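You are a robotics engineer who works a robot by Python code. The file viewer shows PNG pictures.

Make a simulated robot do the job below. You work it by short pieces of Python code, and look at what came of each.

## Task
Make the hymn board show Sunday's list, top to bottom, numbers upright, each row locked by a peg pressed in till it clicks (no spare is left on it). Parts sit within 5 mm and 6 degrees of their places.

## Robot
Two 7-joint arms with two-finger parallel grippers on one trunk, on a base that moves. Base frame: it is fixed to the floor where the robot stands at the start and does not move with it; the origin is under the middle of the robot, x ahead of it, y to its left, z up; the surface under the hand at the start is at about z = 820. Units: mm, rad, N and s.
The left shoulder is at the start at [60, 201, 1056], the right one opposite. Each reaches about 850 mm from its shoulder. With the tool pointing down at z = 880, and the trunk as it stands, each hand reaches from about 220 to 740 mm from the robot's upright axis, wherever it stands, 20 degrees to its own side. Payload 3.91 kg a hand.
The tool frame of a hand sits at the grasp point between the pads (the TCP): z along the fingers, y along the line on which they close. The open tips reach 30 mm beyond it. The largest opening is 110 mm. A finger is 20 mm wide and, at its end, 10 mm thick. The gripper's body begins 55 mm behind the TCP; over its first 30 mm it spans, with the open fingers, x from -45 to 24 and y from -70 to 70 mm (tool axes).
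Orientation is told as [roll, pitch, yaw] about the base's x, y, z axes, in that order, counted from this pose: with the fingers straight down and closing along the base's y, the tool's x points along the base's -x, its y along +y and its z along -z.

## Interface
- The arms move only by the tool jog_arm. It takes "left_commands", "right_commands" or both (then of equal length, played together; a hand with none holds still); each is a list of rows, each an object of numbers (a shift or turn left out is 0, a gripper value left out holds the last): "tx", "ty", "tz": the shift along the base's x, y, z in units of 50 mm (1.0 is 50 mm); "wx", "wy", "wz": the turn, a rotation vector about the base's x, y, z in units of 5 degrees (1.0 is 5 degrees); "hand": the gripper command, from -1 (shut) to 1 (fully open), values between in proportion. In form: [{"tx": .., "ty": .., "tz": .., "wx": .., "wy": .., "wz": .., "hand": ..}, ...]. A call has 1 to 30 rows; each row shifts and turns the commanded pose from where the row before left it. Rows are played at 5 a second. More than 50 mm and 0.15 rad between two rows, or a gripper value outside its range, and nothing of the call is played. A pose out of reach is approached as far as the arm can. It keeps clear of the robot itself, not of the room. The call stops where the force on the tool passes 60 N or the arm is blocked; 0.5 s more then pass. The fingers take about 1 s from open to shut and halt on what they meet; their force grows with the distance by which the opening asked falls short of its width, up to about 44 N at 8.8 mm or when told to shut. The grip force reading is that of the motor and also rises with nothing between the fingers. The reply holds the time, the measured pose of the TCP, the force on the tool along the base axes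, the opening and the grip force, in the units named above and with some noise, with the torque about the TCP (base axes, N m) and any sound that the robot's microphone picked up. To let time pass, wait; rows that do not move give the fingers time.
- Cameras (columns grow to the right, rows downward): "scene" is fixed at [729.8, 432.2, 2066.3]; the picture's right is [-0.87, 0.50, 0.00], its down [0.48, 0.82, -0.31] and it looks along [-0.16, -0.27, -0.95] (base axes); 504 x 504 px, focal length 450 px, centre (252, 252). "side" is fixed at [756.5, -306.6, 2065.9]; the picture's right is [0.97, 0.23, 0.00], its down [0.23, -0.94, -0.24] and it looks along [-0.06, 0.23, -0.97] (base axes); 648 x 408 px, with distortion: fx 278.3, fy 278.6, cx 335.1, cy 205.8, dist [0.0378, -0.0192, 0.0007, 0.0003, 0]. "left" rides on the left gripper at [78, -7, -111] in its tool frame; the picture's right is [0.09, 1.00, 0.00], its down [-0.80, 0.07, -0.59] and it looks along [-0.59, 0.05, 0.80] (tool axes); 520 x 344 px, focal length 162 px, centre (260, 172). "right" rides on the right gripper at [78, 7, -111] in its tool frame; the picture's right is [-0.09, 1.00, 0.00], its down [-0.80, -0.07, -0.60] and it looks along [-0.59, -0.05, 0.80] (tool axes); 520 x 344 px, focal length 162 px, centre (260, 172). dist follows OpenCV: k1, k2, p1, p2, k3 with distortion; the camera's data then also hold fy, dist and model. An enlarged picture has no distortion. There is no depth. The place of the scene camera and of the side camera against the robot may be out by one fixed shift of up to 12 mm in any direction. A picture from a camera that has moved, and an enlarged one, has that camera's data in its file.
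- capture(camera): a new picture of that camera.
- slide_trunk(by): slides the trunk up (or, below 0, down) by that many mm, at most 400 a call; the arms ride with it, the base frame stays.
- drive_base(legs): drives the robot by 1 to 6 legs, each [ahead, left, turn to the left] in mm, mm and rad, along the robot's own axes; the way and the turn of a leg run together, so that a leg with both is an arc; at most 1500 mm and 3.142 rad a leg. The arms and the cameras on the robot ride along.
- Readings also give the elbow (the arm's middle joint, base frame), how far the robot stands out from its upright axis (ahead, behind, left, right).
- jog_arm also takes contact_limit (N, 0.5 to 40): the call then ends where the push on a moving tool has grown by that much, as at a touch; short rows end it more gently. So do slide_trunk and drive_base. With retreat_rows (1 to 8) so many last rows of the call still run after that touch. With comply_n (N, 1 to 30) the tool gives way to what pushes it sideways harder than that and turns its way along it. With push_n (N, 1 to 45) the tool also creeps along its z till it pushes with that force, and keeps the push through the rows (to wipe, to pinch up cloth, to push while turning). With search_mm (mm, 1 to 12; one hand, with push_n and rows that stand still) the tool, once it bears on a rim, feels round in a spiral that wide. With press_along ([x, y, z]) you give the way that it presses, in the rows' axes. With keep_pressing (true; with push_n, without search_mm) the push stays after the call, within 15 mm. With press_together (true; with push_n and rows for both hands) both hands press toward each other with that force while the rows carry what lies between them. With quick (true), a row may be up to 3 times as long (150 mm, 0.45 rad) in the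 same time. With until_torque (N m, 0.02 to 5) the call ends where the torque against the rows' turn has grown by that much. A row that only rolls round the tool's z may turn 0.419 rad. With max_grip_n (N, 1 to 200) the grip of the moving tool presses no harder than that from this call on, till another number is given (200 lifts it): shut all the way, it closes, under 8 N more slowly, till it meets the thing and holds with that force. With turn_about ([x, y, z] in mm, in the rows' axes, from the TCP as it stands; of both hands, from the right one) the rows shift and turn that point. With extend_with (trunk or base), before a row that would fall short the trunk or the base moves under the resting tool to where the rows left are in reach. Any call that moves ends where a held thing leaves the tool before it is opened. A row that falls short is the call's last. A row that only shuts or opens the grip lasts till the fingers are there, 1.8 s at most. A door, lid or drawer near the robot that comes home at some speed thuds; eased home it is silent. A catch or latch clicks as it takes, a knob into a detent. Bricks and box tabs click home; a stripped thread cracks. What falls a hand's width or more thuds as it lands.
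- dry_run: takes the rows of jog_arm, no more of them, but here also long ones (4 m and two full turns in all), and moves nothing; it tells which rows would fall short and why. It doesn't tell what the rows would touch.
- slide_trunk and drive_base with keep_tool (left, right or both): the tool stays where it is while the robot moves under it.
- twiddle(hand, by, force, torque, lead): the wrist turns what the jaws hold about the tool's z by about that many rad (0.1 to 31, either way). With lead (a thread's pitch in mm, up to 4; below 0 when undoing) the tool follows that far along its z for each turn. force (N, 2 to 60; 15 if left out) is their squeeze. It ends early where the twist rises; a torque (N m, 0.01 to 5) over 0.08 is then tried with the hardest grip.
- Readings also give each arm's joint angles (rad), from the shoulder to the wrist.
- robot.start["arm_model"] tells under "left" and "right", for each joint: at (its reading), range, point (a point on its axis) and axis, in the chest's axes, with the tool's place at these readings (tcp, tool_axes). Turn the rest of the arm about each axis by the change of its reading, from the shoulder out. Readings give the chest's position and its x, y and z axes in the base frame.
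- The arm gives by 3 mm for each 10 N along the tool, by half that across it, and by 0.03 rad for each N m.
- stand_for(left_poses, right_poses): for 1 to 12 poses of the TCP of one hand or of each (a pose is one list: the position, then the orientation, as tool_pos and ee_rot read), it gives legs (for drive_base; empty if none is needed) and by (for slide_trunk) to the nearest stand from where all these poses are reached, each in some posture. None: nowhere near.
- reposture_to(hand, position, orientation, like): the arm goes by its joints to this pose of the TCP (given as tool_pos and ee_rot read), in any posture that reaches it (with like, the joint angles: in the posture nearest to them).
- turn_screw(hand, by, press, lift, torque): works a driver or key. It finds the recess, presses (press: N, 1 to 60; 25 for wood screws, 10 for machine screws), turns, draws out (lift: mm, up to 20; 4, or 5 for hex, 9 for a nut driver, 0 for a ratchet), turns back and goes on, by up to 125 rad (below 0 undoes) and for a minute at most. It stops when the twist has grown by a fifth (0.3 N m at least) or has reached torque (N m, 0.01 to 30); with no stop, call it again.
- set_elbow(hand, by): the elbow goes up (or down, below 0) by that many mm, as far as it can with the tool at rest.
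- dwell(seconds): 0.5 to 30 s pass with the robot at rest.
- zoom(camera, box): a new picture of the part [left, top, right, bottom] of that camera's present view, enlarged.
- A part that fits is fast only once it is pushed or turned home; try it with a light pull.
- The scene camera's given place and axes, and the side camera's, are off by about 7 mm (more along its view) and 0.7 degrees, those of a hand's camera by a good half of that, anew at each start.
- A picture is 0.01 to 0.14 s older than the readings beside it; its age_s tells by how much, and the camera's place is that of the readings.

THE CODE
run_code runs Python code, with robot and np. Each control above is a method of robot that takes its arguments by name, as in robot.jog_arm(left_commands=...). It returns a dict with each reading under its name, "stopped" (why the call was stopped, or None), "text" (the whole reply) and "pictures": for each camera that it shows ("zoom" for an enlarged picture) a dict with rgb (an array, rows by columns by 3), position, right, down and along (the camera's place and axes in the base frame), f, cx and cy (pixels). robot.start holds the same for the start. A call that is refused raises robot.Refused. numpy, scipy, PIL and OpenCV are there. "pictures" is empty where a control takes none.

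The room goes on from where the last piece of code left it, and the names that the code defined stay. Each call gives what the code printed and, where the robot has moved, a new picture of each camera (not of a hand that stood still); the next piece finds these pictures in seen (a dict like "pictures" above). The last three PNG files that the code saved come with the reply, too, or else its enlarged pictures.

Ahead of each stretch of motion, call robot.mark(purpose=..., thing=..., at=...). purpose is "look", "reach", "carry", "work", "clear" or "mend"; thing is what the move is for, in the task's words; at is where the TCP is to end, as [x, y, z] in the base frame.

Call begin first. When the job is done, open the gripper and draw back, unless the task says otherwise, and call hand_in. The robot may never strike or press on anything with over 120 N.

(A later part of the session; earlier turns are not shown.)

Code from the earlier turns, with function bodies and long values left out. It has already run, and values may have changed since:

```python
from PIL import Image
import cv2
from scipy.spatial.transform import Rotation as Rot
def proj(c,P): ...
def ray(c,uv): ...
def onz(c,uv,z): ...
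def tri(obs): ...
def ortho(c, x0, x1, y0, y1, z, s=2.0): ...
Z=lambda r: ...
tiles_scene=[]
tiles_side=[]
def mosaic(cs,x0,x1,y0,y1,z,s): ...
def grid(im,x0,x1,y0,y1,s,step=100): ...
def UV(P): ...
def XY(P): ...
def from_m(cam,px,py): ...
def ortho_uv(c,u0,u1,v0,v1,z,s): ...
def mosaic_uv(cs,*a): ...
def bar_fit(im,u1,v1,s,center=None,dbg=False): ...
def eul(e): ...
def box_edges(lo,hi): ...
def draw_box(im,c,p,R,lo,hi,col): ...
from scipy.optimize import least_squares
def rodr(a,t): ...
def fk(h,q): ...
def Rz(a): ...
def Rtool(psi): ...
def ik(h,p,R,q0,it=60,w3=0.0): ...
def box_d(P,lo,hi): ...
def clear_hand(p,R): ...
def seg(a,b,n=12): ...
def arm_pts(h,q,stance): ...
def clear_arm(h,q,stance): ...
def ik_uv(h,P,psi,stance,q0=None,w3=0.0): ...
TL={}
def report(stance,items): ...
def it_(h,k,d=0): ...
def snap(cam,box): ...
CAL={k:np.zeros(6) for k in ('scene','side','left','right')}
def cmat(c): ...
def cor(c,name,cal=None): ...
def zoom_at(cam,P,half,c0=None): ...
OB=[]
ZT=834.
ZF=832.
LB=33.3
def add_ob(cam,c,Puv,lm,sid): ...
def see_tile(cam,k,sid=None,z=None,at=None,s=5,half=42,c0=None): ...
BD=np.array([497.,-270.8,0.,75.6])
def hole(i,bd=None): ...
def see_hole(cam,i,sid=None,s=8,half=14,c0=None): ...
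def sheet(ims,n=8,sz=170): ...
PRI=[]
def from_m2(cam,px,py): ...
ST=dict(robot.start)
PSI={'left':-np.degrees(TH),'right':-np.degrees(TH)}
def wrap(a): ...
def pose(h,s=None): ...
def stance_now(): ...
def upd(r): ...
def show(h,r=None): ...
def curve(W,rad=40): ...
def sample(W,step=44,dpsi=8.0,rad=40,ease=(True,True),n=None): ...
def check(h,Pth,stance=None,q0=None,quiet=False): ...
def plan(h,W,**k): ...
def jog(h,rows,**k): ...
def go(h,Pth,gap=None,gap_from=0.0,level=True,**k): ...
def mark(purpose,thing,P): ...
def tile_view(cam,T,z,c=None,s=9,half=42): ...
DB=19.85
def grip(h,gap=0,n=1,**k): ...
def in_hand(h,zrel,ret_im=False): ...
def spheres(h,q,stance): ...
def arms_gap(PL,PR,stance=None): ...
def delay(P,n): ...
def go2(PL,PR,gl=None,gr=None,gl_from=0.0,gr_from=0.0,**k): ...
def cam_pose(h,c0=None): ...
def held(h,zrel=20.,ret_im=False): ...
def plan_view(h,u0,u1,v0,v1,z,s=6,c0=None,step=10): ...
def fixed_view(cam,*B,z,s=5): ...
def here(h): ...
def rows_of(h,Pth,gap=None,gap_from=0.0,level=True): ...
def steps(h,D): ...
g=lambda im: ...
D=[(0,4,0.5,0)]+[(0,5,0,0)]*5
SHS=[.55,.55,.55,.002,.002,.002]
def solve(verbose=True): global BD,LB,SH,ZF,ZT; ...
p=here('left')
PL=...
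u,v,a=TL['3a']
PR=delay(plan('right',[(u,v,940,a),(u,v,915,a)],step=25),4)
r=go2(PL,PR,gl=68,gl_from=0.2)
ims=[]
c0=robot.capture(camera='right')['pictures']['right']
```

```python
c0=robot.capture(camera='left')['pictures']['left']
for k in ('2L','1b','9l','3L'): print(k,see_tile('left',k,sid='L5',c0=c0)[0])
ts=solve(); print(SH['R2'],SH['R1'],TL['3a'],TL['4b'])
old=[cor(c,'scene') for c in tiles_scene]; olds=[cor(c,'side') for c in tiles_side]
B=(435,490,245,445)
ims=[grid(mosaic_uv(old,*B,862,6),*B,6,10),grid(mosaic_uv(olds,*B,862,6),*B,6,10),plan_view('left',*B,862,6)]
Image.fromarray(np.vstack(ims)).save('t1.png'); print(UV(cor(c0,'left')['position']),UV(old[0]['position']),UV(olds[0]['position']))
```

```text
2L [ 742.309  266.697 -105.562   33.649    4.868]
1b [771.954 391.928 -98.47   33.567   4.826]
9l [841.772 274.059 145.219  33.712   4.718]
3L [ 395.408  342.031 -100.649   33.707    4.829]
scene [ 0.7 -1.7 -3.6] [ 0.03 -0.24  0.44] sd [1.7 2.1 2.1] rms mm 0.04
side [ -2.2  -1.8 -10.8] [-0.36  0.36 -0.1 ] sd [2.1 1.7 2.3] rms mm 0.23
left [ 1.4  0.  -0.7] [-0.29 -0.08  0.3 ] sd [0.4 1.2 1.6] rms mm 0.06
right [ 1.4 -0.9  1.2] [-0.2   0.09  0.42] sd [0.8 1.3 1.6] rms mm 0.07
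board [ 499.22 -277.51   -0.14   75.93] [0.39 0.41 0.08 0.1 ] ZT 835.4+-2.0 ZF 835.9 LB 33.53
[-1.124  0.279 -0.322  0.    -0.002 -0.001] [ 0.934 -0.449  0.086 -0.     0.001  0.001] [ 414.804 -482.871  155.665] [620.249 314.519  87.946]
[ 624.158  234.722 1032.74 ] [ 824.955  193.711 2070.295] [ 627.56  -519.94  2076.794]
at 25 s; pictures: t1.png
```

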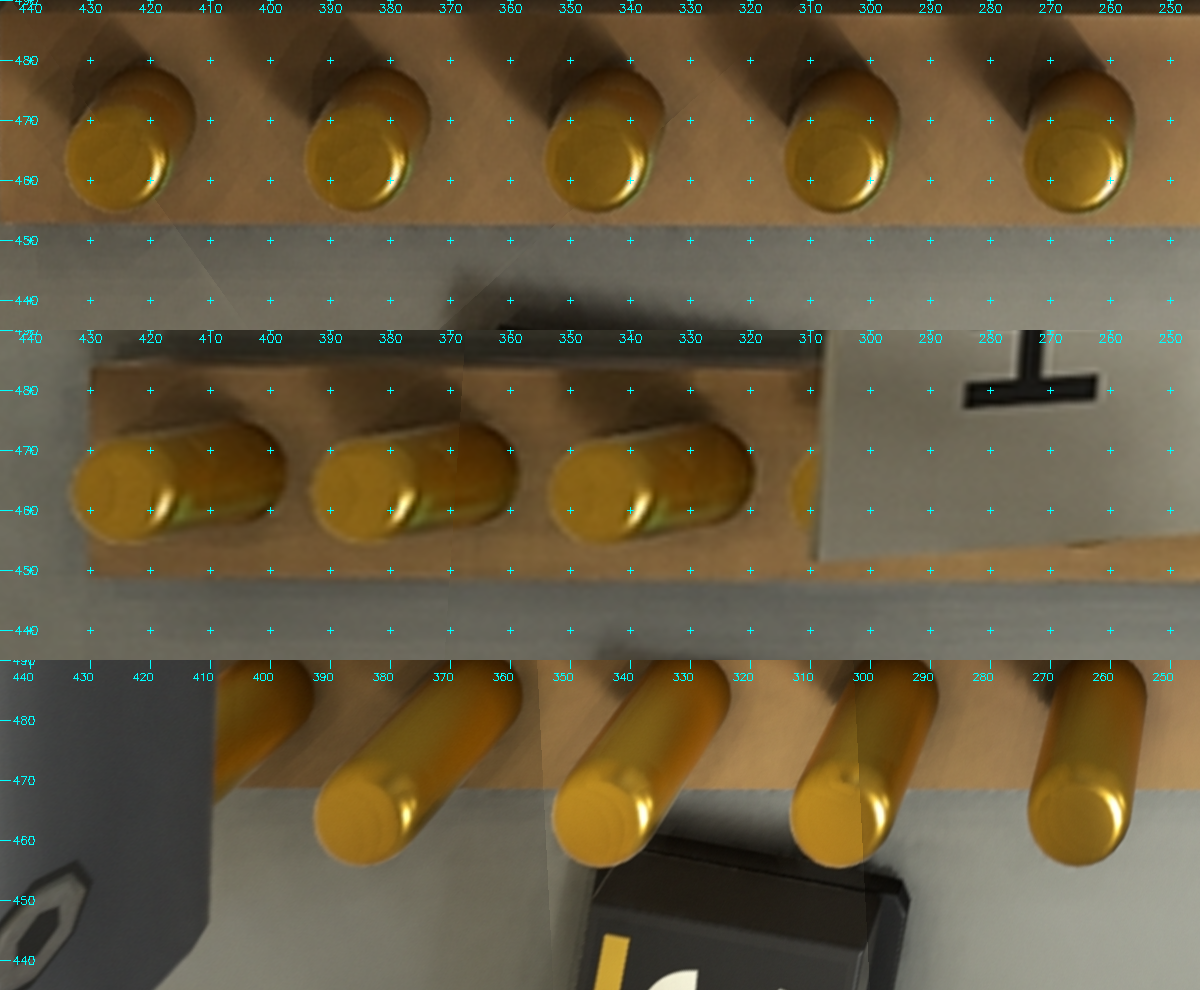

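```python
def est(h):
    """mean of the arm reading and the picture's pose"""
    p1,a1,R1=pose(h); p2,a2,R2=cam_pose(h); R=(R1+R2)/2; u_,_,vt=np.linalg.svd(R)
    return (p1+p2)/2,(a1+a2)/2,u_@vt
def here(h): p,psi,_=est(h); return [*p,psi]
def rows_of(h,Pth,gap=None,gap_from=0.0,level=True):
    d=np.diff(Pth,axis=0); n=len(d); rows=[]
    tilt=np.zeros(3)
    if level:
        _,psi,R=est(h); tilt=XY(Rot.from_matrix(Rtool(psi)@R.T).as_rotvec()); tilt[2]=0
        if np.degrees(np.linalg.norm(tilt))<0.2: tilt*=0
        else: tilt*=0.8
    for i in range(n):
        t=XY(d[i,:3])/50; r=dict(tx=t[0],ty=t[1],tz=t[2],wz=d[i,3]/5)
        if i==0: r['wx'],r['wy']=np.degrees(tilt[:2])/5
        if gap is not None and i>=gap_from*n: r['hand']=np.clip(gap/55-1,-1,1)
        rows.append({k:float(v) for k,v in r.items()})
    return rows
ZG=855.0
def down_path(h,k,psi=None):
    u,v,a=TL[k]; a=PSI[h]+wrap(a-PSI[h]) if psi is None else psi
    return plan(h,[(u,v,885,a),(u,v,ZG,a)],step=25,rad=15)
PL=down_path('left','4b'); PR=down_path('right','3a')
r=go2(PL,PR)
for h,k,sid in (('left','4b','L6'),('right','3a','R3')):
    c0=robot.capture(camera=h)['pictures'][h]; print(see_tile(h,k,sid=sid,c0=c0)[0],TL[k],here(h))
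r=upd(robot.jog_arm(left_commands=[{'hand':-1.}],right_commands=[{'hand':-1.}])); show('left');show('right',r)
GZ={}
for h in PSI: print(held(h)); GZ[h]=est(h)[0][2]
p=here('right'); hu,hv=hole(5)
PR=plan('right',[(p[0],p[1],925,p[3]-12),(hu-10,hv-50,925,15),(hu,hv-22,915,0),(hu,hv-22,893,0)],rad=[25,30,15])
check('right',PR)
mark('carry','number 3',(hu,hv-22,872))
r=go('right',PR)
print(held('right'))
Image.fromarray(plan_view('right',445,560,-370,-110,ZF+5,5)).save('t1.png')
```

```text
left t=26.3 UV [619.4 317.  854.7] psi 88.1 tilt [-0.1  0.2] F [-0.1 -0.3 -0.2] gap 67.7 grip 0.0 elbow [ 391.  216. 1249.] q [ 0.2   0.84 -0.63  1.29  0.21  0.92  1.13] trunk 1056 
right t=26.3 UV [ 415.  -482.   854.8] psi 156.0 tilt [ 0.  -0.2] F [-0.9 -0.5  0.6] gap 68.2 grip 0.1 elbow [ 153. -449. 1235.] q [ 0.46  0.82  0.34  1.41 -0.73  0.98 -2.84] trunk 1056 
   > left joints allow a turn about the tool's z of: [4.712, -2.269]
   > right joints allow a turn about the tool's z of: [6.283, -0.175]
[620.22  314.16   87.984  33.603   4.787] [620.249 314.519  87.946] [np.float64(619.5996744651795), np.float64(315.8810831074902), np.float64(854.2072562587532), np.float64(88.19358806291825)]
[ 415.504 -482.935  155.7     33.336    4.628] [ 414.804 -482.871  155.665] [np.float64(415.13890836896155), np.float64(-482.11870221407446), np.float64(855.0250604922851), np.float64(155.91421639645472)]
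left t=27.7 UV [619.6 314.5 855. ] psi 88.0 tilt [-0.2  0.1] F [-0.7  0.7 -0.1] gap 43.7 grip 44.0 elbow [ 392.  219. 1252.] q [ 0.19  0.84 -0.63  1.29  0.21  0.92  1.13] trunk 1056 
right t=27.7 UV [ 414.9 -482.5  855.3] psi 155.7 tilt [0.1 0. ] F [-0.6  0.1  0.2] gap 43.7 grip 44.1 elbow [ 153. -449. 1232.] q [ 0.46  0.82  0.34  1.4  -0.72  0.98 -2.84] trunk 1056 
   > left joints allow a turn about the tool's z of: [4.712, -2.269]
   > right joints allow a turn about the tool's z of: [6.283, -0.175]
(array([619.594, 313.53 , 835.418,  87.833]), array([-0.578, -0.043, 18.889, -0.242]))
(array([ 416.969, -482.338,  834.459,  155.756]), array([-0.135,  0.05 , 20.842,  0.14 ]))
  check right rows 22 ikerr 0.0 arm 309 (row 22) hand 235 (row 22) wall 439 q_end [-0.26  0.91 -0.18  1.33 -0.25  0.97 -0.01]
right t=32.6 UV [ 498.6 -298.8  893.3] psi 0.1 tilt [-0.2  0.1] F [ 0.1 -0.1  0.3] gap 43.7 grip 44.4 elbow [ 237. -295. 1275.] q [-0.26  0.9  -0.18  1.34 -0.25  0.97 -0.01] trunk 1056 
   > right joints allow a turn about the tool's z of: [3.665, -3.316]
(array([ 497.581, -297.411,  873.312,    0.07 ]), array([-0.384,  0.207, 20.28 ,  0.038]))
at 33 s; pictures: scene, right, left, side, t1.png
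```

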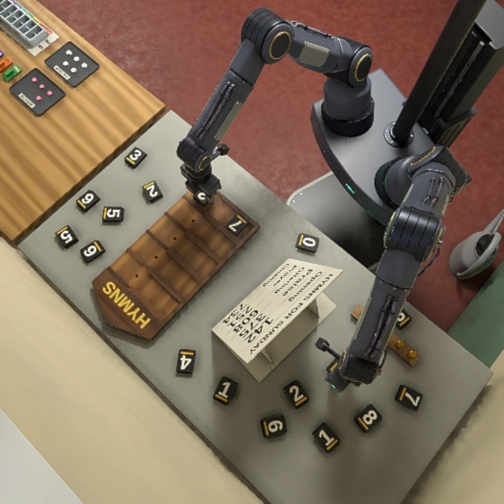

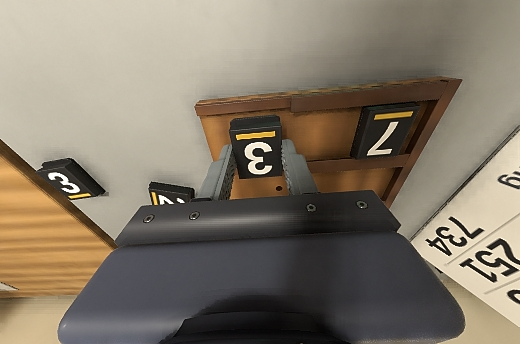

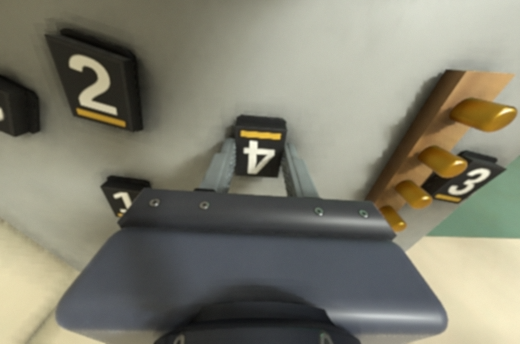

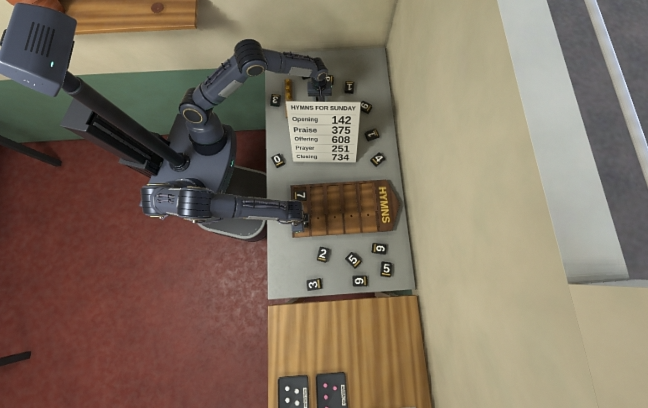

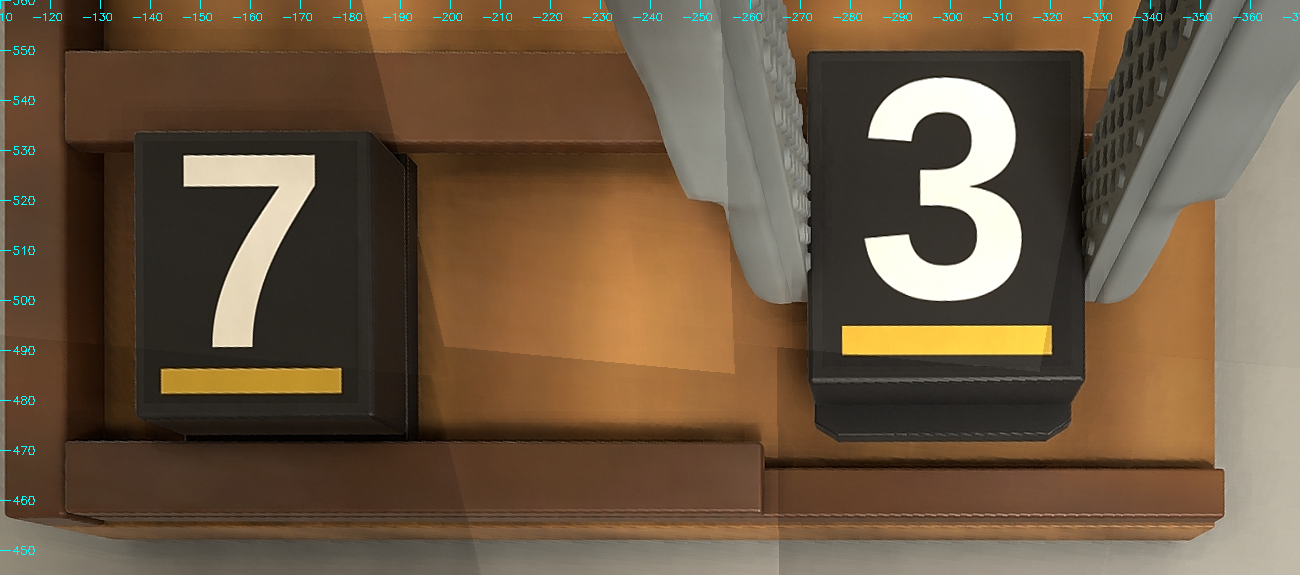

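```python
def held2(h):
    c0=robot.capture(camera=h)['pictures'][h]; p,psi,R=cam_pose(h,c0)
    top=p+R[:,2]*(GZ[h]-ZT)
    res,im=see_tile(h,None,z=top[2],at=top[:2],c0=c0,s=7)
    return np.r_[res[:2],top[2],res[2],res[3]]
def rail_edge(h,i):
    """inner edge of the row's near rail in this hand's present picture: u, angle"""
    c0=robot.capture(camera=h)['pictures'][h]; uc=hole(i)[0]-33.0; s=10
    c=cor(zoom_at(h,[uc,-310,ZF+5],42,c0),h)
    im,m=ortho_uv(c,uc-6,uc+6,-348,-272,ZF+5,s); g_=im[...,0].astype(float)
    out=[]
    for j in range(0,g_.shape[1]-90,95):
        pr=cv2.GaussianBlur(g_[:,j:j+95].mean(1)[:,None],(1,0),0,sigmaY=1.5)[:,0] if False else np.convolve(g_[:,j:j+95].mean(1),np.ones(3)/3,'same')
        d=np.gradient(pr)[25:-25]; k=d.argmax(); w=np.clip(d[max(k-3,0):k+4],0,None); kk=(np.arange(max(k-3,0),max(k-3,0)+len(w))*w).sum()/w.sum()+25
        out.append((-272-(j+47)/s,uc+6-(kk+0.5)/s))
    out=np.array(out); return np.median(out[:,1]),out[:,1].std()
def align(h,i):
    T=held2(h); e,sd=rail_edge(h,i); uc=hole(i)[0]
    ok=sd<0.35 and abs(e+33-uc)<2.5
    tgt=e+33.0 if ok else uc
    da=wrap(BD[2]-T[3])
    print('  tile',T.round(2),'rail edge %.2f sd %.2f model %.2f ok %s -> du %.2f dpsi %.2f'%(e,sd,uc-33,ok,tgt-T[0],da))
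    return tgt-T[0],da,T
def lower(h,i,thing):
    du,da,T=align(h,i); assert abs(du)<6 and abs(da)<3
    p=here(h); zc=GZ[h]+15.9; H=p[2]-zc
    mark('carry',thing,(p[0]+du,p[1],zc))
    n=max(1,int(np.ceil((H-4.5)/4.8)))
    D=[(du if j==0 else 0,0,-(H-4.5)/n,da if j==0 else 0) for j in range(n)]+[(0,0,-2,0),(0,0,-1.3,0)]+[(0,0,-0.8,0)]*6
    r=go(h,steps(h,D),contact_limit=3)
    z=est(h)[0][2]; print('  touch z %.1f expected %.1f'%(z,zc))
    return bool(r['stopped']) and abs(z-zc)<2.0
def slide(h,i,vt,thing):
    mark('work',thing,(hole(i)[0],vt,here(h)[2]))
    v0=here(h)[1]; first=min(vt-v0,24.)
    if vt-v0<45: first=vt-v0
    n=int(np.ceil(first/5))
    r=go(h,steps(h,[(0,first/n,-0.3 if j==0 else 0,0) for j in range(n)]),level=False,contact_limit=7)
    if r['stopped']: return False
    L_=vt-here(h)[1]
    if L_>3:
        w=np.array((0.1,0.17,0.2,0.2,0.17,0.11,0.05) if L_>70 else (0.18,0.28,0.28,0.18,0.08))
        r=go(h,steps(h,[(L_*x*np.radians(-BD[2]),L_*x,0,0) for x in w]),level=False)
    return not r['stopped']
if lower('right',5,'number 3'):
    print(slide('right',5,-214.5,'number 3'),ST['right_wrist_torque'])
```

```text
tile [ 497.38 -297.38  873.67    0.08   33.45] rail edge 466.23 sd 0.06 model 466.22 ok True -> du 1.85 dpsi -0.23
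right t=35.2 UV [ 500.4 -298.8  872.1] psi -0.4 tilt [-0.2  0.1] F [-0.7 -0.1  0. ] gap 43.7 grip 43.7 elbow [ 248. -295. 1264.] q [-0.24  0.94 -0.18  1.34 -0.25  0.93 -0.  ] trunk 1056 STOP: stopped in row 10 (right hand): the force on the tool changed by as much as was asked; the commanded pose now lies on the row's line, as far along as the tool got
   > right joints allow a turn about the tool's z of: [3.665, -3.316]
   > stopped in row 10 (right hand): the force on the tool changed by as much as was asked; the commanded pose now lies on the row's line, as far along as the tool got
  touch z 871.4 expected 871.2
right t=36.6 UV [ 501.  -274.6  871.3] psi -0.4 tilt [-0.1  0.1] F [-0.1 -0.5  2.3] gap 43.7 grip 43.9 elbow [ 250. -282. 1269.] q [-0.29  0.95 -0.18  1.36 -0.25  0.92  0.04] trunk 1056 
   > right joints allow a turn about the tool's z of: [3.665, -3.491]
right t=37.8 UV [ 500.3 -214.2  871.5] psi -0.4 tilt [-0.2  0.1] F [ 0.2 -0.2  2.3] gap 43.7 grip 43.8 elbow [ 254. -250. 1272.] q [-0.4   0.98 -0.18  1.38 -0.24  0.91  0.16] trunk 1056 
   > right joints allow a turn about the tool's z of: [3.665, -3.665]
True [0.01, -0.07, 0.0]
at 38 s; pictures: scene, right, side, 331_zoom.png, 333_zoom.png
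```

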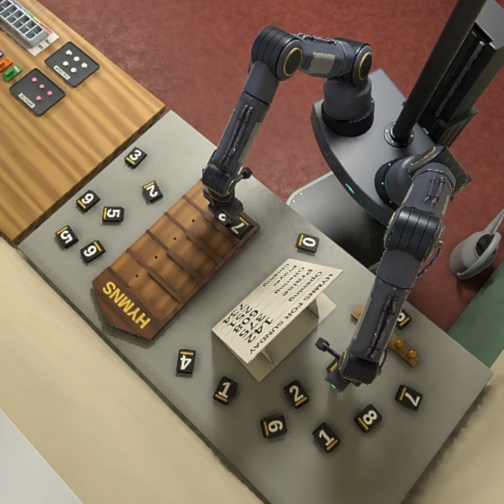

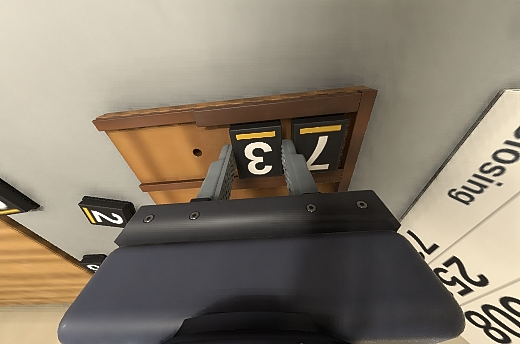

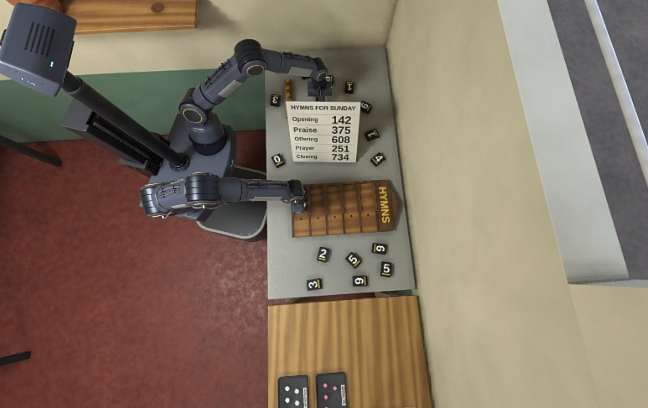

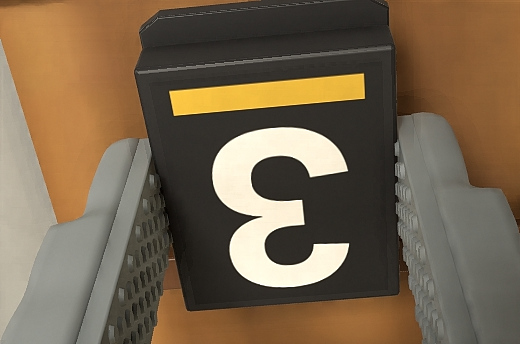

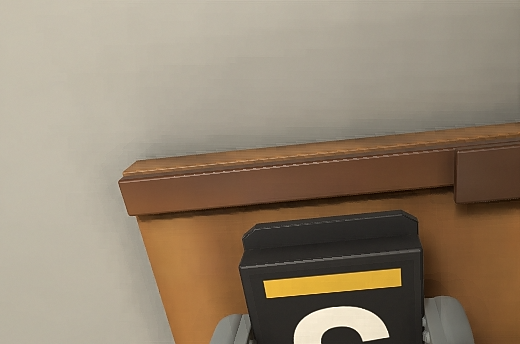

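```python
def swivels(h,P,psi,stance):
    out=[]
    q,e=ik_uv(h,P,psi,stance)
    if e>1: return out
    u,v,hd_,zc_=stance; Rb=Rz(np.radians(hd_)); p=Rb.T@(np.array(P,float)-[u,v,zc_]); R=Rb.T@Rtool(psi)
    for sg in (1,-1):
        qq=q.copy(); prev=None
        for it in range(16):
            pp,RR,pts,axs=fk(h,qq); J=np.vstack([np.cross(axs,pp-pts).T/1000,axs.T*0.3]); n=np.linalg.svd(J)[2][-1]
            if prev is None: n=n*np.sign(n[2])*sg
            elif n@prev<0: n=-n
            prev=n; qq,e=ik(h,p,R,qq+0.2*n,it=15)
            if e>1: break
            out.append((clear_arm(h,qq,stance),qq.copy()))
    return out+[(clear_arm(h,q,stance),q)]
P1=[*TL['1a'][:2],855]; print(TL['1a'])
for h,stances in (('left',[(230,-150,0),(250,-200,0),(270,-230,0),(290,-230,0),(250,-200,-15),(280,-250,-10)]),('right',[(250,0,0),(230,0,15),(220,30,25),(250,-50,20),(210,50,35),(260,-80,25)])):
    for s_ in stances:
        stance=(*s_,1145); o=swivels(h,P1,TL['1a'][2]+360,stance)
        if not o: print(h,s_,'no'); continue
        b=max(o,key=lambda x:x[0]); pts=arm_pts(h,b[1],stance)[2]
        print(h,s_,'plain %.0f q %s| best %.0f'%(o[-1][0],o[-1][1].round(2),b[0]),b[1].round(2),'elbow',pts[3].round())
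```

```text
[ 862.639  120.658 -163.997]
left (230, -150, 0) no
left (250, -200, 0) plain 11 q [-0.07  1.3  -0.77  0.98  0.49  0.96  2.97]| best 17 [-0.21  1.54 -1.36  0.98  1.16  1.18  2.74] elbow [ 639.  -62. 1178.]
left (270, -230, 0) plain 13 q [ 0.01  1.21 -0.64  1.06  0.33  0.89  2.97]| best 23 [-0.19  1.57 -1.45  1.06  1.27  1.21  2.62] elbow [ 660.  -90. 1170.]
left (290, -230, 0) plain 15 q [ 0.01  1.15 -0.6   1.17  0.29  0.82  2.97]| best 24 [-0.15  1.33 -1.04  1.17  0.83  0.95  2.69] elbow [ 672.  -48. 1240.]
left (250, -200, -15) plain 18 q [ 0.23  1.06 -0.63  1.23  0.33  0.79  2.95]| best 24 [ 0.05  1.23 -1.06  1.23  0.87  0.94  2.66] elbow [ 680.  -52. 1245.]
left (280, -250, -10) plain 21 q [ 0.23  1.05 -0.62  1.23  0.32  0.78  2.87]| best 25 [ 0.13  1.13 -0.83  1.23  0.59  0.84  2.72] elbow [ 685.  -29. 1268.]
right (250, 0, 0) plain 8 q [-0.41  1.79  0.47  0.2  -0.81  1.37 -2.82]| best 8 [-0.39  1.8   0.75  0.2  -1.1   1.39 -2.8 ] elbow [ 613.  -58. 1116.]
right (230, 0, 15) plain 23 q [-0.06  1.48  0.41  0.71 -0.84  1.17 -2.63]| best 23 [-0.02  1.5   0.54  0.71 -0.97  1.21 -2.59] elbow [ 665.  -94. 1170.]
right (220, 30, 25) plain 23 q [ 0.2   1.27  0.36  1.01 -0.84  1.04 -2.57]| best 24 [ 0.09  1.24  0.12  1.01 -0.57  0.96 -2.68] elbow [ 674.  -51. 1239.]
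right (250, -50, 20) plain 22 q [-0.05  1.45  0.39  0.78 -0.83  1.14 -2.51]| best 24 [-0.19  1.42  0.02  0.78 -0.42  1.05 -2.65] elbow [ 668.  -68. 1214.]
right (210, 50, 35) plain 23 q [ 0.43  1.1   0.31  1.2  -0.8   0.92 -2.59]| best 25 [ 0.3   1.07  0.07  1.2  -0.55  0.85 -2.71] elbow [ 685.  -31. 1267.]
right (260, -80, 25) plain 21 q [-0.01  1.41  0.38  0.84 -0.83  1.11 -2.44]| best 24 [-0.21  1.38 -0.11  0.84 -0.28  1.   -2.64] elbow [ 675.  -63. 1229.]
at 38 s; pictures: none, as the robot has not moved
```

```python
def it_(h,k,d=0): return (h,k,[*TL[k][:2],855],TL[k][2]+d)
items=[it_('left',k) for k in ('4a','2L','1b','8','7a')]+[it_('left','1a',360)]+[('left','row1',[803,-299,872],0),('left','row4e',[575,-171,872],0),('left','peg1',[803,-278,885],-90),('left','peg',[463,305,880],-90),('left','peg',[463,425,880],-90)]
items+=[it_('right',k) for k in ('6','5b','5a','2R','3b')]+[('right','row1',[803,-299,872],0),('right','row2e',[727,-171,872],0),('right','row4',[575,-214,872],0)]
for s_ in [(230,-200,-12,1130),(240,-220,-15,1130),(235,-190,-20,1130),(250,-220,-10,1130)]:
    out=[]
    for h,n,P,psi in items:
        q,e=ik_uv(h,P,psi,s_); out.append('%s:%s e%.0f c%.0f q4=%.2f q6=%.2f q7=%.1f'%(h[0],n,e,clear_arm(h,q,s_),q[3],q[5],q[6]))
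    print(s_); print('   '+'\n   '.join(' | '.join(out[i:i+4]) for i in range(0,len(out),4)))
mark('clear','number 3',(500,-214,925))
r=grip('right',50)
```

```text
(230, -200, -12, 1130)
   l:4a e0 c80 q4=1.11 q6=0.88 q7=0.8 | l:2L e0 c69 q4=1.36 q6=0.76 q7=-2.2 | l:1b e0 c38 q4=0.73 q6=1.08 q7=-2.4 | l:8 e0 c59 q4=0.99 q6=0.97 q7=1.8
   l:7a e0 c70 q4=1.08 q6=0.92 q7=0.4 | l:1a e0 c13 q4=1.09 q6=0.90 q7=3.0 | l:row1 e0 c164 q4=1.10 q6=0.94 q7=0.8 | l:row4e e0 c173 q4=2.20 q6=0.28 q7=1.2
   l:peg1 e0 c154 q4=1.16 q6=0.99 q7=-0.7 | l:peg e0 c98 q4=2.00 q6=0.38 q7=-2.9 | l:peg e0 c126 q4=1.56 q6=0.66 q7=-3.0 | r:6 e0 c401 q4=0.81 q6=1.04 q7=0.3
   r:5b e0 c491 q4=0.52 q6=1.22 q7=-1.4 | r:5a e0 c439 q4=1.46 q6=0.82 q7=-1.9 | r:2R e0 c416 q4=2.00 q6=0.41 q7=-0.6 | r:3b e0 c506 q4=2.04 q6=0.30 q7=2.3
   r:row1 e0 c282 q4=1.00 q6=0.98 q7=0.3 | r:row2e e0 c171 q4=1.18 q6=0.88 q7=0.6 | r:row4 e0 c219 q4=1.87 q6=0.47 q7=0.8
(240, -220, -15, 1130)
   l:4a e0 c80 q4=1.21 q6=0.81 q7=0.7 | l:2L e0 c68 q4=1.36 q6=0.74 q7=-2.3 | l:1b e0 c41 q4=0.70 q6=1.10 q7=-2.5 | l:8 e0 c57 q4=0.93 q6=1.02 q7=1.8
   l:7a e0 c57 q4=0.98 q6=0.99 q7=0.4 | l:1a e0 c16 q4=1.16 q6=0.86 q7=2.9 | l:row1 e0 c171 q4=1.26 q6=0.85 q7=0.8 | l:row4e e0 c178 q4=2.30 q6=0.18 q7=1.3
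   l:peg1 e0 c162 q4=1.32 q6=0.91 q7=-0.7 | l:peg e0 c99 q4=1.94 q6=0.42 q7=-3.0 | l:peg e0 c124 q4=1.47 q6=0.71 q7=-3.0 | r:6 e0 c401 q4=0.81 q6=1.05 q7=0.3
   r:5b e0 c491 q4=0.55 q6=1.21 q7=-1.4 | r:5a e0 c439 q4=1.47 q6=0.83 q7=-1.8 | r:2R e0 c416 q4=2.00 q6=0.42 q7=-0.6 | r:3b e0 c522 q4=2.06 q6=0.27 q7=2.3
   r:row1 e0 c282 q4=0.96 q6=1.00 q7=0.4 | r:row2e e0 c171 q4=1.12 q6=0.91 q7=0.7 | r:row4 e0 c219 q4=1.82 q6=0.50 q7=0.9
(235, -190, -20, 1130)
   l:4a e0 c80 q4=1.27 q6=0.78 q7=0.7 | l:2L e0 c70 q4=1.46 q6=0.68 q7=-2.3 | l:1b e0 c52 q4=0.87 q6=1.00 q7=-2.5 | l:8 e0 c62 q4=1.07 q6=0.95 q7=1.7
   l:7a e0 c58 q4=1.12 q6=0.94 q7=0.3 | l:1a e0 c17 q4=1.24 q6=0.81 q7=2.9 | l:row1 e0 c156 q4=1.25 q6=0.85 q7=0.8 | l:row4e e0 c158 q4=2.29 q6=0.19 q7=1.4
   l:peg1 e0 c149 q4=1.31 q6=0.91 q7=-0.7 | l:peg e0 c100 q4=2.02 q6=0.37 q7=-3.0 | l:peg e0 c118 q4=1.57 q6=0.65 q7=-3.0 | r:6 e0 c401 q4=0.59 q6=1.16 q7=0.2
   r:5b e78 c461 q4=0.06 q6=1.49 q7=-1.6 | r:5a e0 c439 q4=1.34 q6=0.90 q7=-1.9 | r:2R e0 c416 q4=1.91 q6=0.49 q7=-0.7 | r:3b e0 c508 q4=1.94 q6=0.37 q7=2.3
   r:row1 e0 c282 q4=0.84 q6=1.06 q7=0.3 | r:row2e e0 c170 q4=1.08 q6=0.93 q7=0.6 | r:row4 e0 c219 q4=1.80 q6=0.52 q7=0.8
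(250, -220, -10, 1130)
   l:4a e0 c80 q4=1.18 q6=0.84 q7=0.7 | l:2L e0 c69 q4=1.36 q6=0.75 q7=-2.2 | l:1b e0 c39 q4=0.72 q6=1.09 q7=-2.4 | l:8 e0 c58 q4=0.95 q6=0.99 q7=1.8
   l:7a e0 c64 q4=1.02 q6=0.95 q7=0.4 | l:1a e0 c14 q4=1.14 q6=0.86 q7=3.0 | l:row1 e0 c167 q4=1.21 q6=0.88 q7=0.8 | l:row4e e0 c175 q4=2.27 q6=0.22 q7=1.3
   l:peg1 e0 c158 q4=1.27 q6=0.94 q7=-0.7 | l:peg e0 c99 q4=1.97 q6=0.41 q7=-2.9 | l:peg e0 c125 q4=1.50 q6=0.69 q7=-3.0 | r:6 e0 c401 q4=1.00 q6=0.94 q7=0.3
   r:5b e0 c491 q4=0.81 q6=1.09 q7=-1.3 | r:5a e0 c439 q4=1.59 q6=0.75 q7=-1.8 | r:2R e0 c416 q4=2.10 q6=0.33 q7=-0.5 | r:3b e0 c511 q4=2.15 q6=0.20 q7=2.3
   r:row1 e0 c282 q4=1.13 q6=0.90 q7=0.4 | r:row2e e0 c171 q4=1.26 q6=0.83 q7=0.7 | r:row4 e0 c219 q4=1.91 q6=0.44 q7=0.9
right t=39.4 UV [ 499.7 -214.4  871.1] psi -0.4 tilt [-0.2  0.1] F [-0.2  0.4  0.1] gap 49.8 grip 0.0 elbow [ 254. -250. 1272.] q [-0.4   0.98 -0.18  1.38 -0.24  0.91  0.16] trunk 1056 
   > right joints allow a turn about the tool's z of: [3.665, -3.665]
at 39 s; pictures: scene, right, side
```

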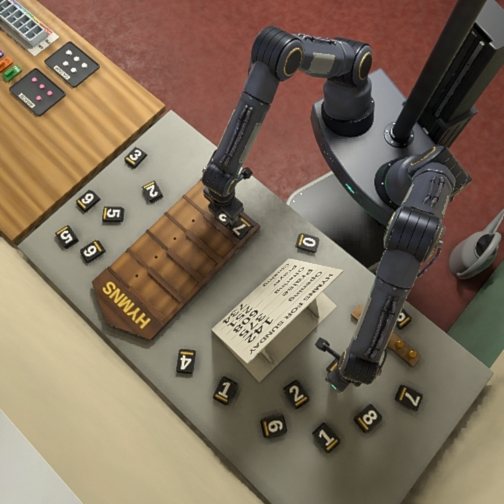

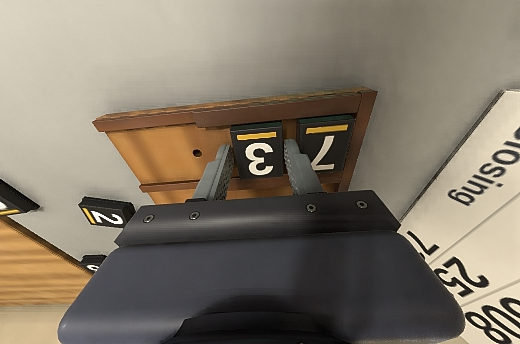

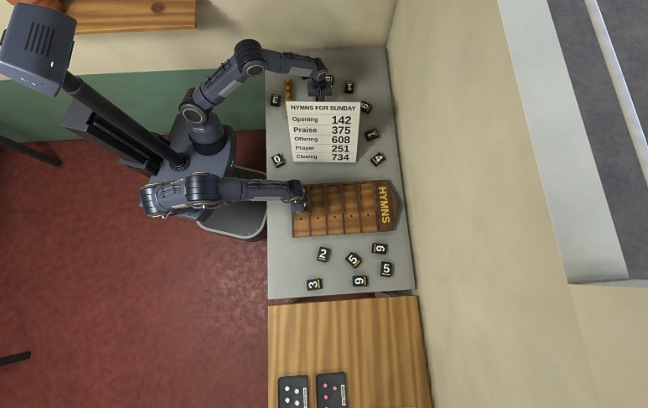

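```python
p=here('right')
PR=plan('right',[(p[0],p[1],935,0),(410,-495,960,-10)],rad=25)
p=here('left'); hu,hv=hole(5)
PL=plan('left',[(p[0],p[1],950,p[3]),(440,325,955,75),(345,160,950,40),(350,-20,945,12)],rad=[30,80,80])
check('left',PL);check('right',PR);arms_gap(PL,PR)
mark('carry','number 4',(hu,hv-22,872))
r=go2(PL,PR)
c=snap('left',[0,0,520,200])
Image.fromarray(cv2.resize(g(c['rgb']),None,fx=2,fy=2,interpolation=cv2.INTER_CUBIC)).save('t1.png')
c0=cor(robot.capture(camera='left')['pictures']['left'],'left')
im,m=ortho_uv(c0,100,700,-800,300,0,1.1); im[~m]=0
Image.fromarray(grid(g(im),100,700,-800,300,1.1)).save('t2.png')
```

```text
check left rows 16 ikerr 0.0 arm 81 (row 10) hand 52 (row 10) wall 292 q_end [-0.72  0.44 -0.3   2.13 -0.28  0.76  1.17]
  check right rows 10 ikerr 0.0 arm 223 (row 0) hand 148 (row 0) wall 438 q_end [ 0.05  0.65 -0.25  1.33 -0.21  1.1  -0.29]
  arms gap 241 (row 16), end 241
left t=43.6 UV [350.3 -20.6 943. ] psi 11.9 tilt [-0.   0.3] F [ 0.1 -0.  -0.8] gap 43.7 grip 44.2 elbow [ 231.  163. 1374.] q [-0.68  0.44 -0.25  2.13 -0.31  0.77  1.2 ] trunk 1056 
right t=43.6 UV [ 410.6 -495.2  960.9] psi -9.5 tilt [ 0.2 -0.1] F [-0.6  0.1  0.6] gap 49.8 grip 0.1 elbow [ 158. -370. 1306.] q [ 0.06  0.64 -0.25  1.33 -0.22  1.11 -0.3 ] trunk 1056 
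   > left joints allow a turn about the tool's z of: [4.887, -3.142]
   > right joints allow a turn about the tool's z of: [4.014, -2.967]
at 44 s; pictures: scene, right, left, side, t1.png, t2.png
```

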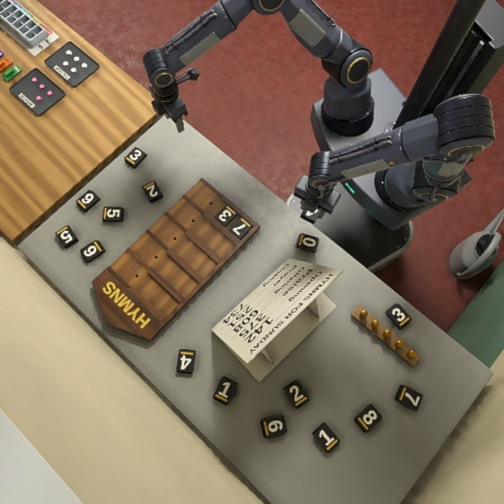

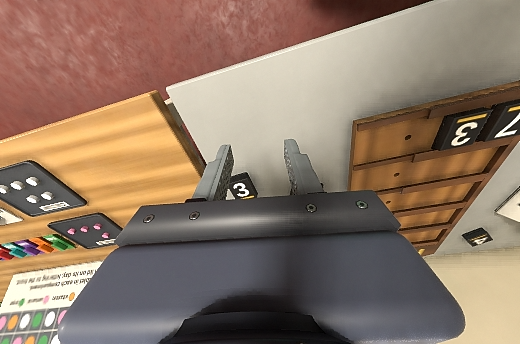

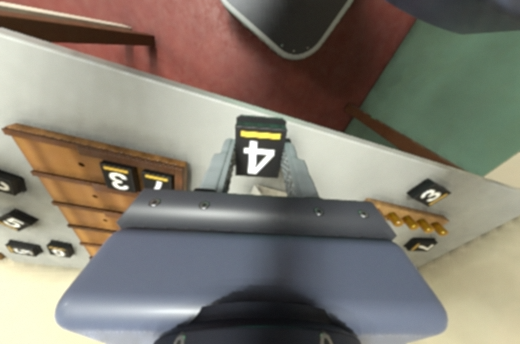

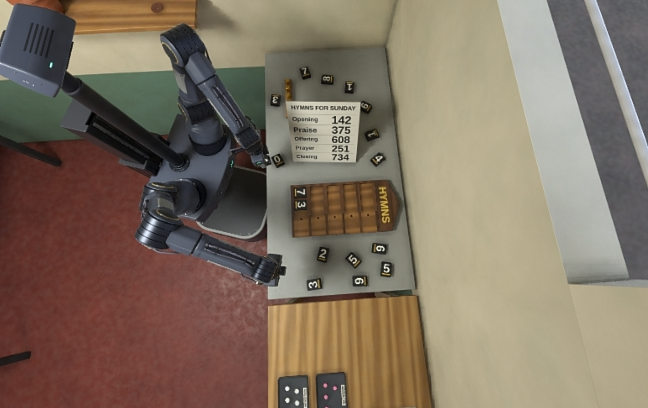

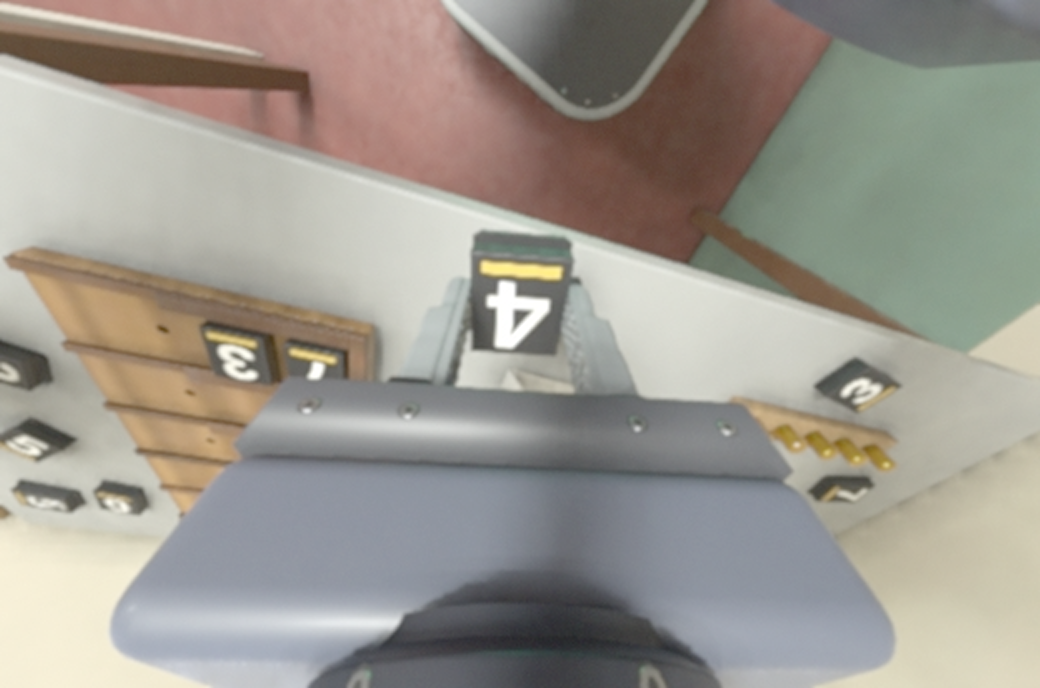

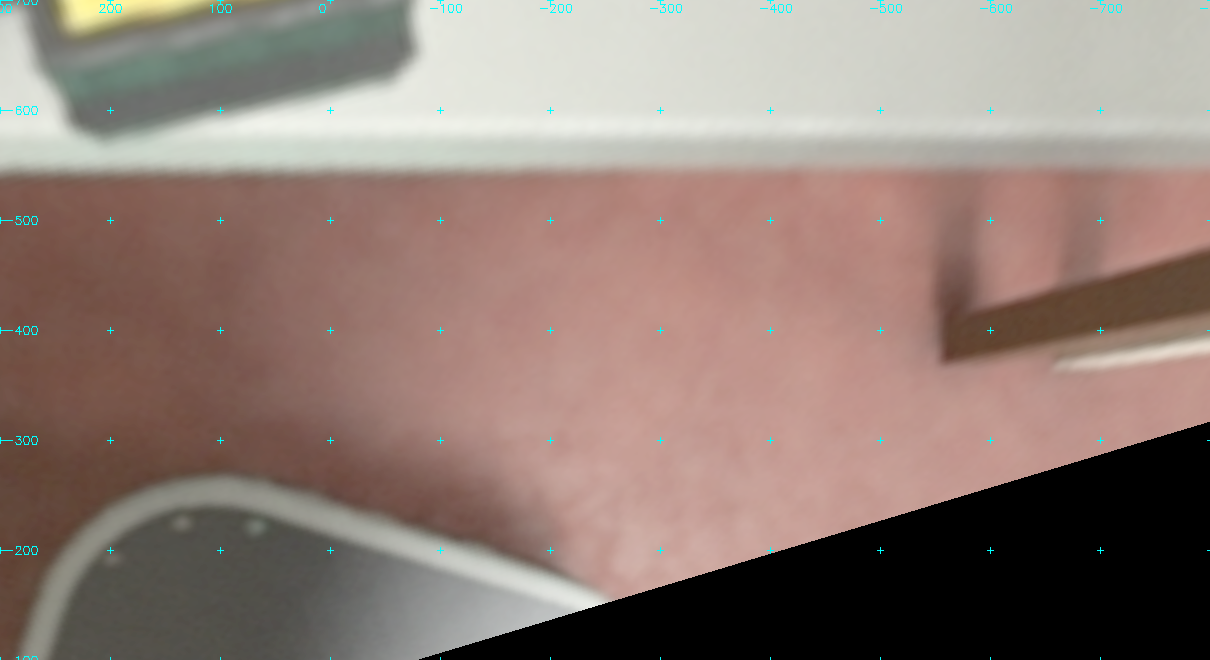

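```python
hu,hv=hole(5)
PL=plan('left',[(410,-170,940,4),(hu+0.5,hv-22,920,0),(hu+0.5,hv-22,893,0)],rad=[60,20])
check('left',PL);arms_gap(PL,np.array([here('right')]))
r=go('left',PL)
if lower('left',5,'number 4'):
    print(slide('left',5,-258.5,'number 4'),ST['left_wrist_torque'])
Image.fromarray(plan_view('right',445,560,-370,-110,ZF+14,5)).save('t1.png')
```

```text
check left rows 10 ikerr 0.0 arm 145 (row 0) hand 115 (row 2) wall 438 q_end [-0.61  1.35 -0.09  0.72 -0.22  1.27  0.97]
  arms gap 67 (row 8), end 73
left t=46.0 UV [ 498.9 -299.4  893.4] psi 0.2 tilt [0.1 0.1] F [-0.2 -0.7 -0.5] gap 43.7 grip 43.5 elbow [ 328.  -53. 1192.] q [-0.62  1.34 -0.1   0.74 -0.21  1.26  0.98] trunk 1056 
   > left joints allow a turn about the tool's z of: [4.189, -2.269]
  tile [ 498.64 -299.34  874.14    0.17   33.68] rail edge 465.81 sd 0.10 model 466.22 ok True -> du 0.17 dpsi -0.31
left t=48.9 UV [ 499.5 -299.5  870.9] psi -0.3 tilt [0.2 0.1] F [-0.6 -0.1  0.6] gap 43.7 grip 44.1 elbow [ 331.  -55. 1183.] q [-0.61  1.37 -0.1   0.74 -0.21  1.22  0.97] trunk 1056 STOP: stopped in row 12 (left hand): the force on the tool changed by as much as was asked; the commanded pose now lies on the row's line, as far along as the tool got
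   > left joints allow a turn about the tool's z of: [4.189, -2.269]
   > stopped in row 12 (left hand): the force on the tool changed by as much as was asked; the commanded pose now lies on the row's line, as far along as the tool got
  touch z 870.0 expected 870.6
left t=51.1 UV [ 499.1 -258.2  871.7] psi -0.3 tilt [ 0.3 -0.1] F [ 0.2 -0.4  0.3] gap 43.7 grip 44.0 elbow [ 335.  -26. 1217.] q [-0.58  1.25 -0.11  0.98 -0.22  1.1   0.95] trunk 1056 
   > left joints allow a turn about the tool's z of: [4.189, -2.443]
True [-0.01, 0.02, -0.01]
at 51 s; pictures: scene, left, side, t1.png
```

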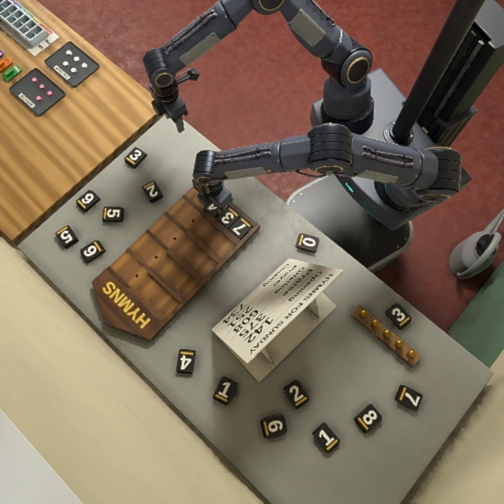

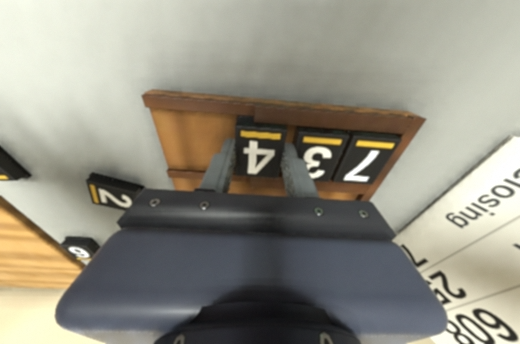

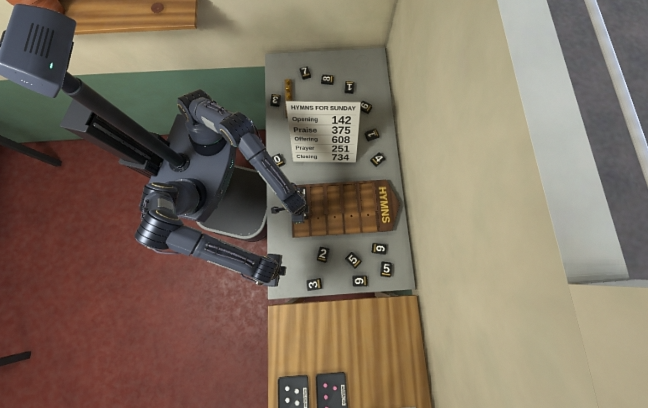

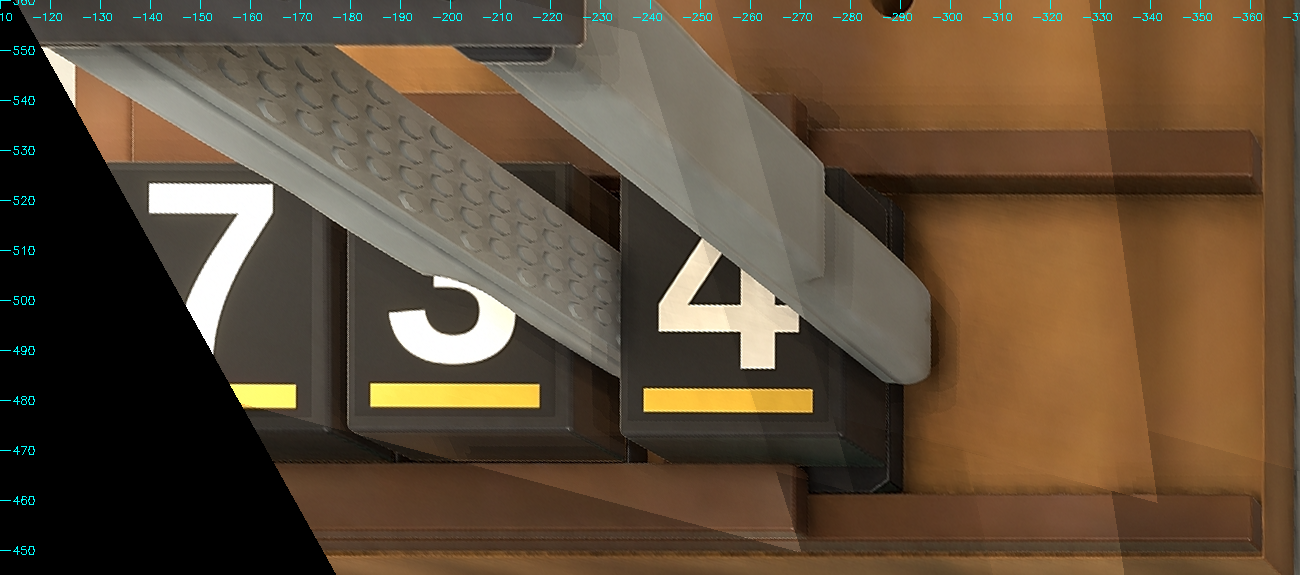

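```python
def push_home(h,i,gap=34):
    p=here(h); uc=hole(i)[0]
    r=grip(h,49.5)
    vs=p[1]-21.8-10-gap/2-6; vh=-261.3-10-gap/2
    mark('work','row %d'%i,(uc,vh,p[2]+1))
    Pp=plan(h,[(p[0],p[1],p[2]+24,p[3]),(uc,vs,p[2]+24,p[3]),(uc,vs,p[2]+1,p[3])],step=14,rad=9)
    r=go(h,Pp,gap=gap,gap_from=0.3,level=False)
    if r['stopped']: return False
    L_=vh-here(h)[1]; n=int(np.ceil((L_-3)/5))
    r=go(h,steps(h,[(0,(L_-3)/n,0,0)]*n+[(0,1.6,0,0)]+[(0,0.8,0,0)]*8),level=False,contact_limit=4)
    print('  pushed to %.1f, expected %.1f'%(here(h)[1],vh))
    return bool(r['stopped'])
def row_tiles(h,i,slots=(0,1,2),z=None):
    c0=robot.capture(camera=h)['pictures'][h]; out=[]
    for j in slots:
        u,v=hole(i)+[0,126.2-43.8*j]; z_=ZF+14.2
        c=cor(zoom_at(h,[u-10,v,z_],30,c0),h)
        im,m=ortho_uv(c,u-42,u+42,v-42,v+42,z_,6); im[~m]=0
        im[:,:int(19*6)]=0; im[:,-int(19*6):]=0; im[:int(52*6)]=0; im[int(68*6):]=0
        r=bar_fit(im,u+42,v+42,6)
        if r is None: out.append(None); continue
        mu,al,ln=r; d=np.array([np.cos(np.radians(al)),np.sin(np.radians(al))]); out.append(np.r_[mu+DB*d-[u,v],al,ln[0]].round(1))
    return out
print(push_home('left',5))
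print(row_tiles('left',5))
Image.fromarray(plan_view('left',445,560,-370,-110,ZF+14,5)).save('t1.png')
```

```text
left t=52.1 UV [ 500.  -258.2  869.4] psi -0.3 tilt [0.2 0.2] F [-0.8  0.7 -0.5] gap 49.7 grip 0.0 elbow [ 336.  -30. 1215.] q [-0.58  1.25 -0.11  0.98 -0.22  1.11  0.95] trunk 1056 
   > left joints allow a turn about the tool's z of: [4.189, -2.443]
left t=54.4 UV [ 499.2 -310.4  872.4] psi -0.3 tilt [0.1 0.3] F [-1.  -0.4 -0.7] gap 33.5 grip 0.1 elbow [ 330.  -65. 1170.] q [-0.62  1.42 -0.1   0.65 -0.2   1.28  0.97] trunk 1056 
   > left joints allow a turn about the tool's z of: [4.189, -2.269]
left t=56.7 UV [ 499.  -291.4  873.6] psi -0.3 tilt [ 0.1 -0.1] F [ 0.7 -3.2 -0.1] gap 33.2 grip 0.0 elbow [ 328.  -49. 1195.] q [-0.6   1.34 -0.1   0.81 -0.21  1.19  0.96] trunk 1056 STOP: stopped in row 9 (left hand): the force on the tool changed by as much as was asked; the commanded pose now lies on the row's line, as far along as the tool got
   > left joints allow a turn about the tool's z of: [4.189, -2.269]
   > stopped in row 9 (left hand): the force on the tool changed by as much as was asked; the commanded pose now lies on the row's line, as far along as the tool got
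  pushed to -291.4, expected -288.3
True
[array([-1.2,  0.8, -0.2, 34.2]), array([-1.4, -0.7, -0.2, 34. ]), array([-2.5, -2.3, -0.2, 34. ])]
at 57 s; pictures: scene, left, side, t1.png
```

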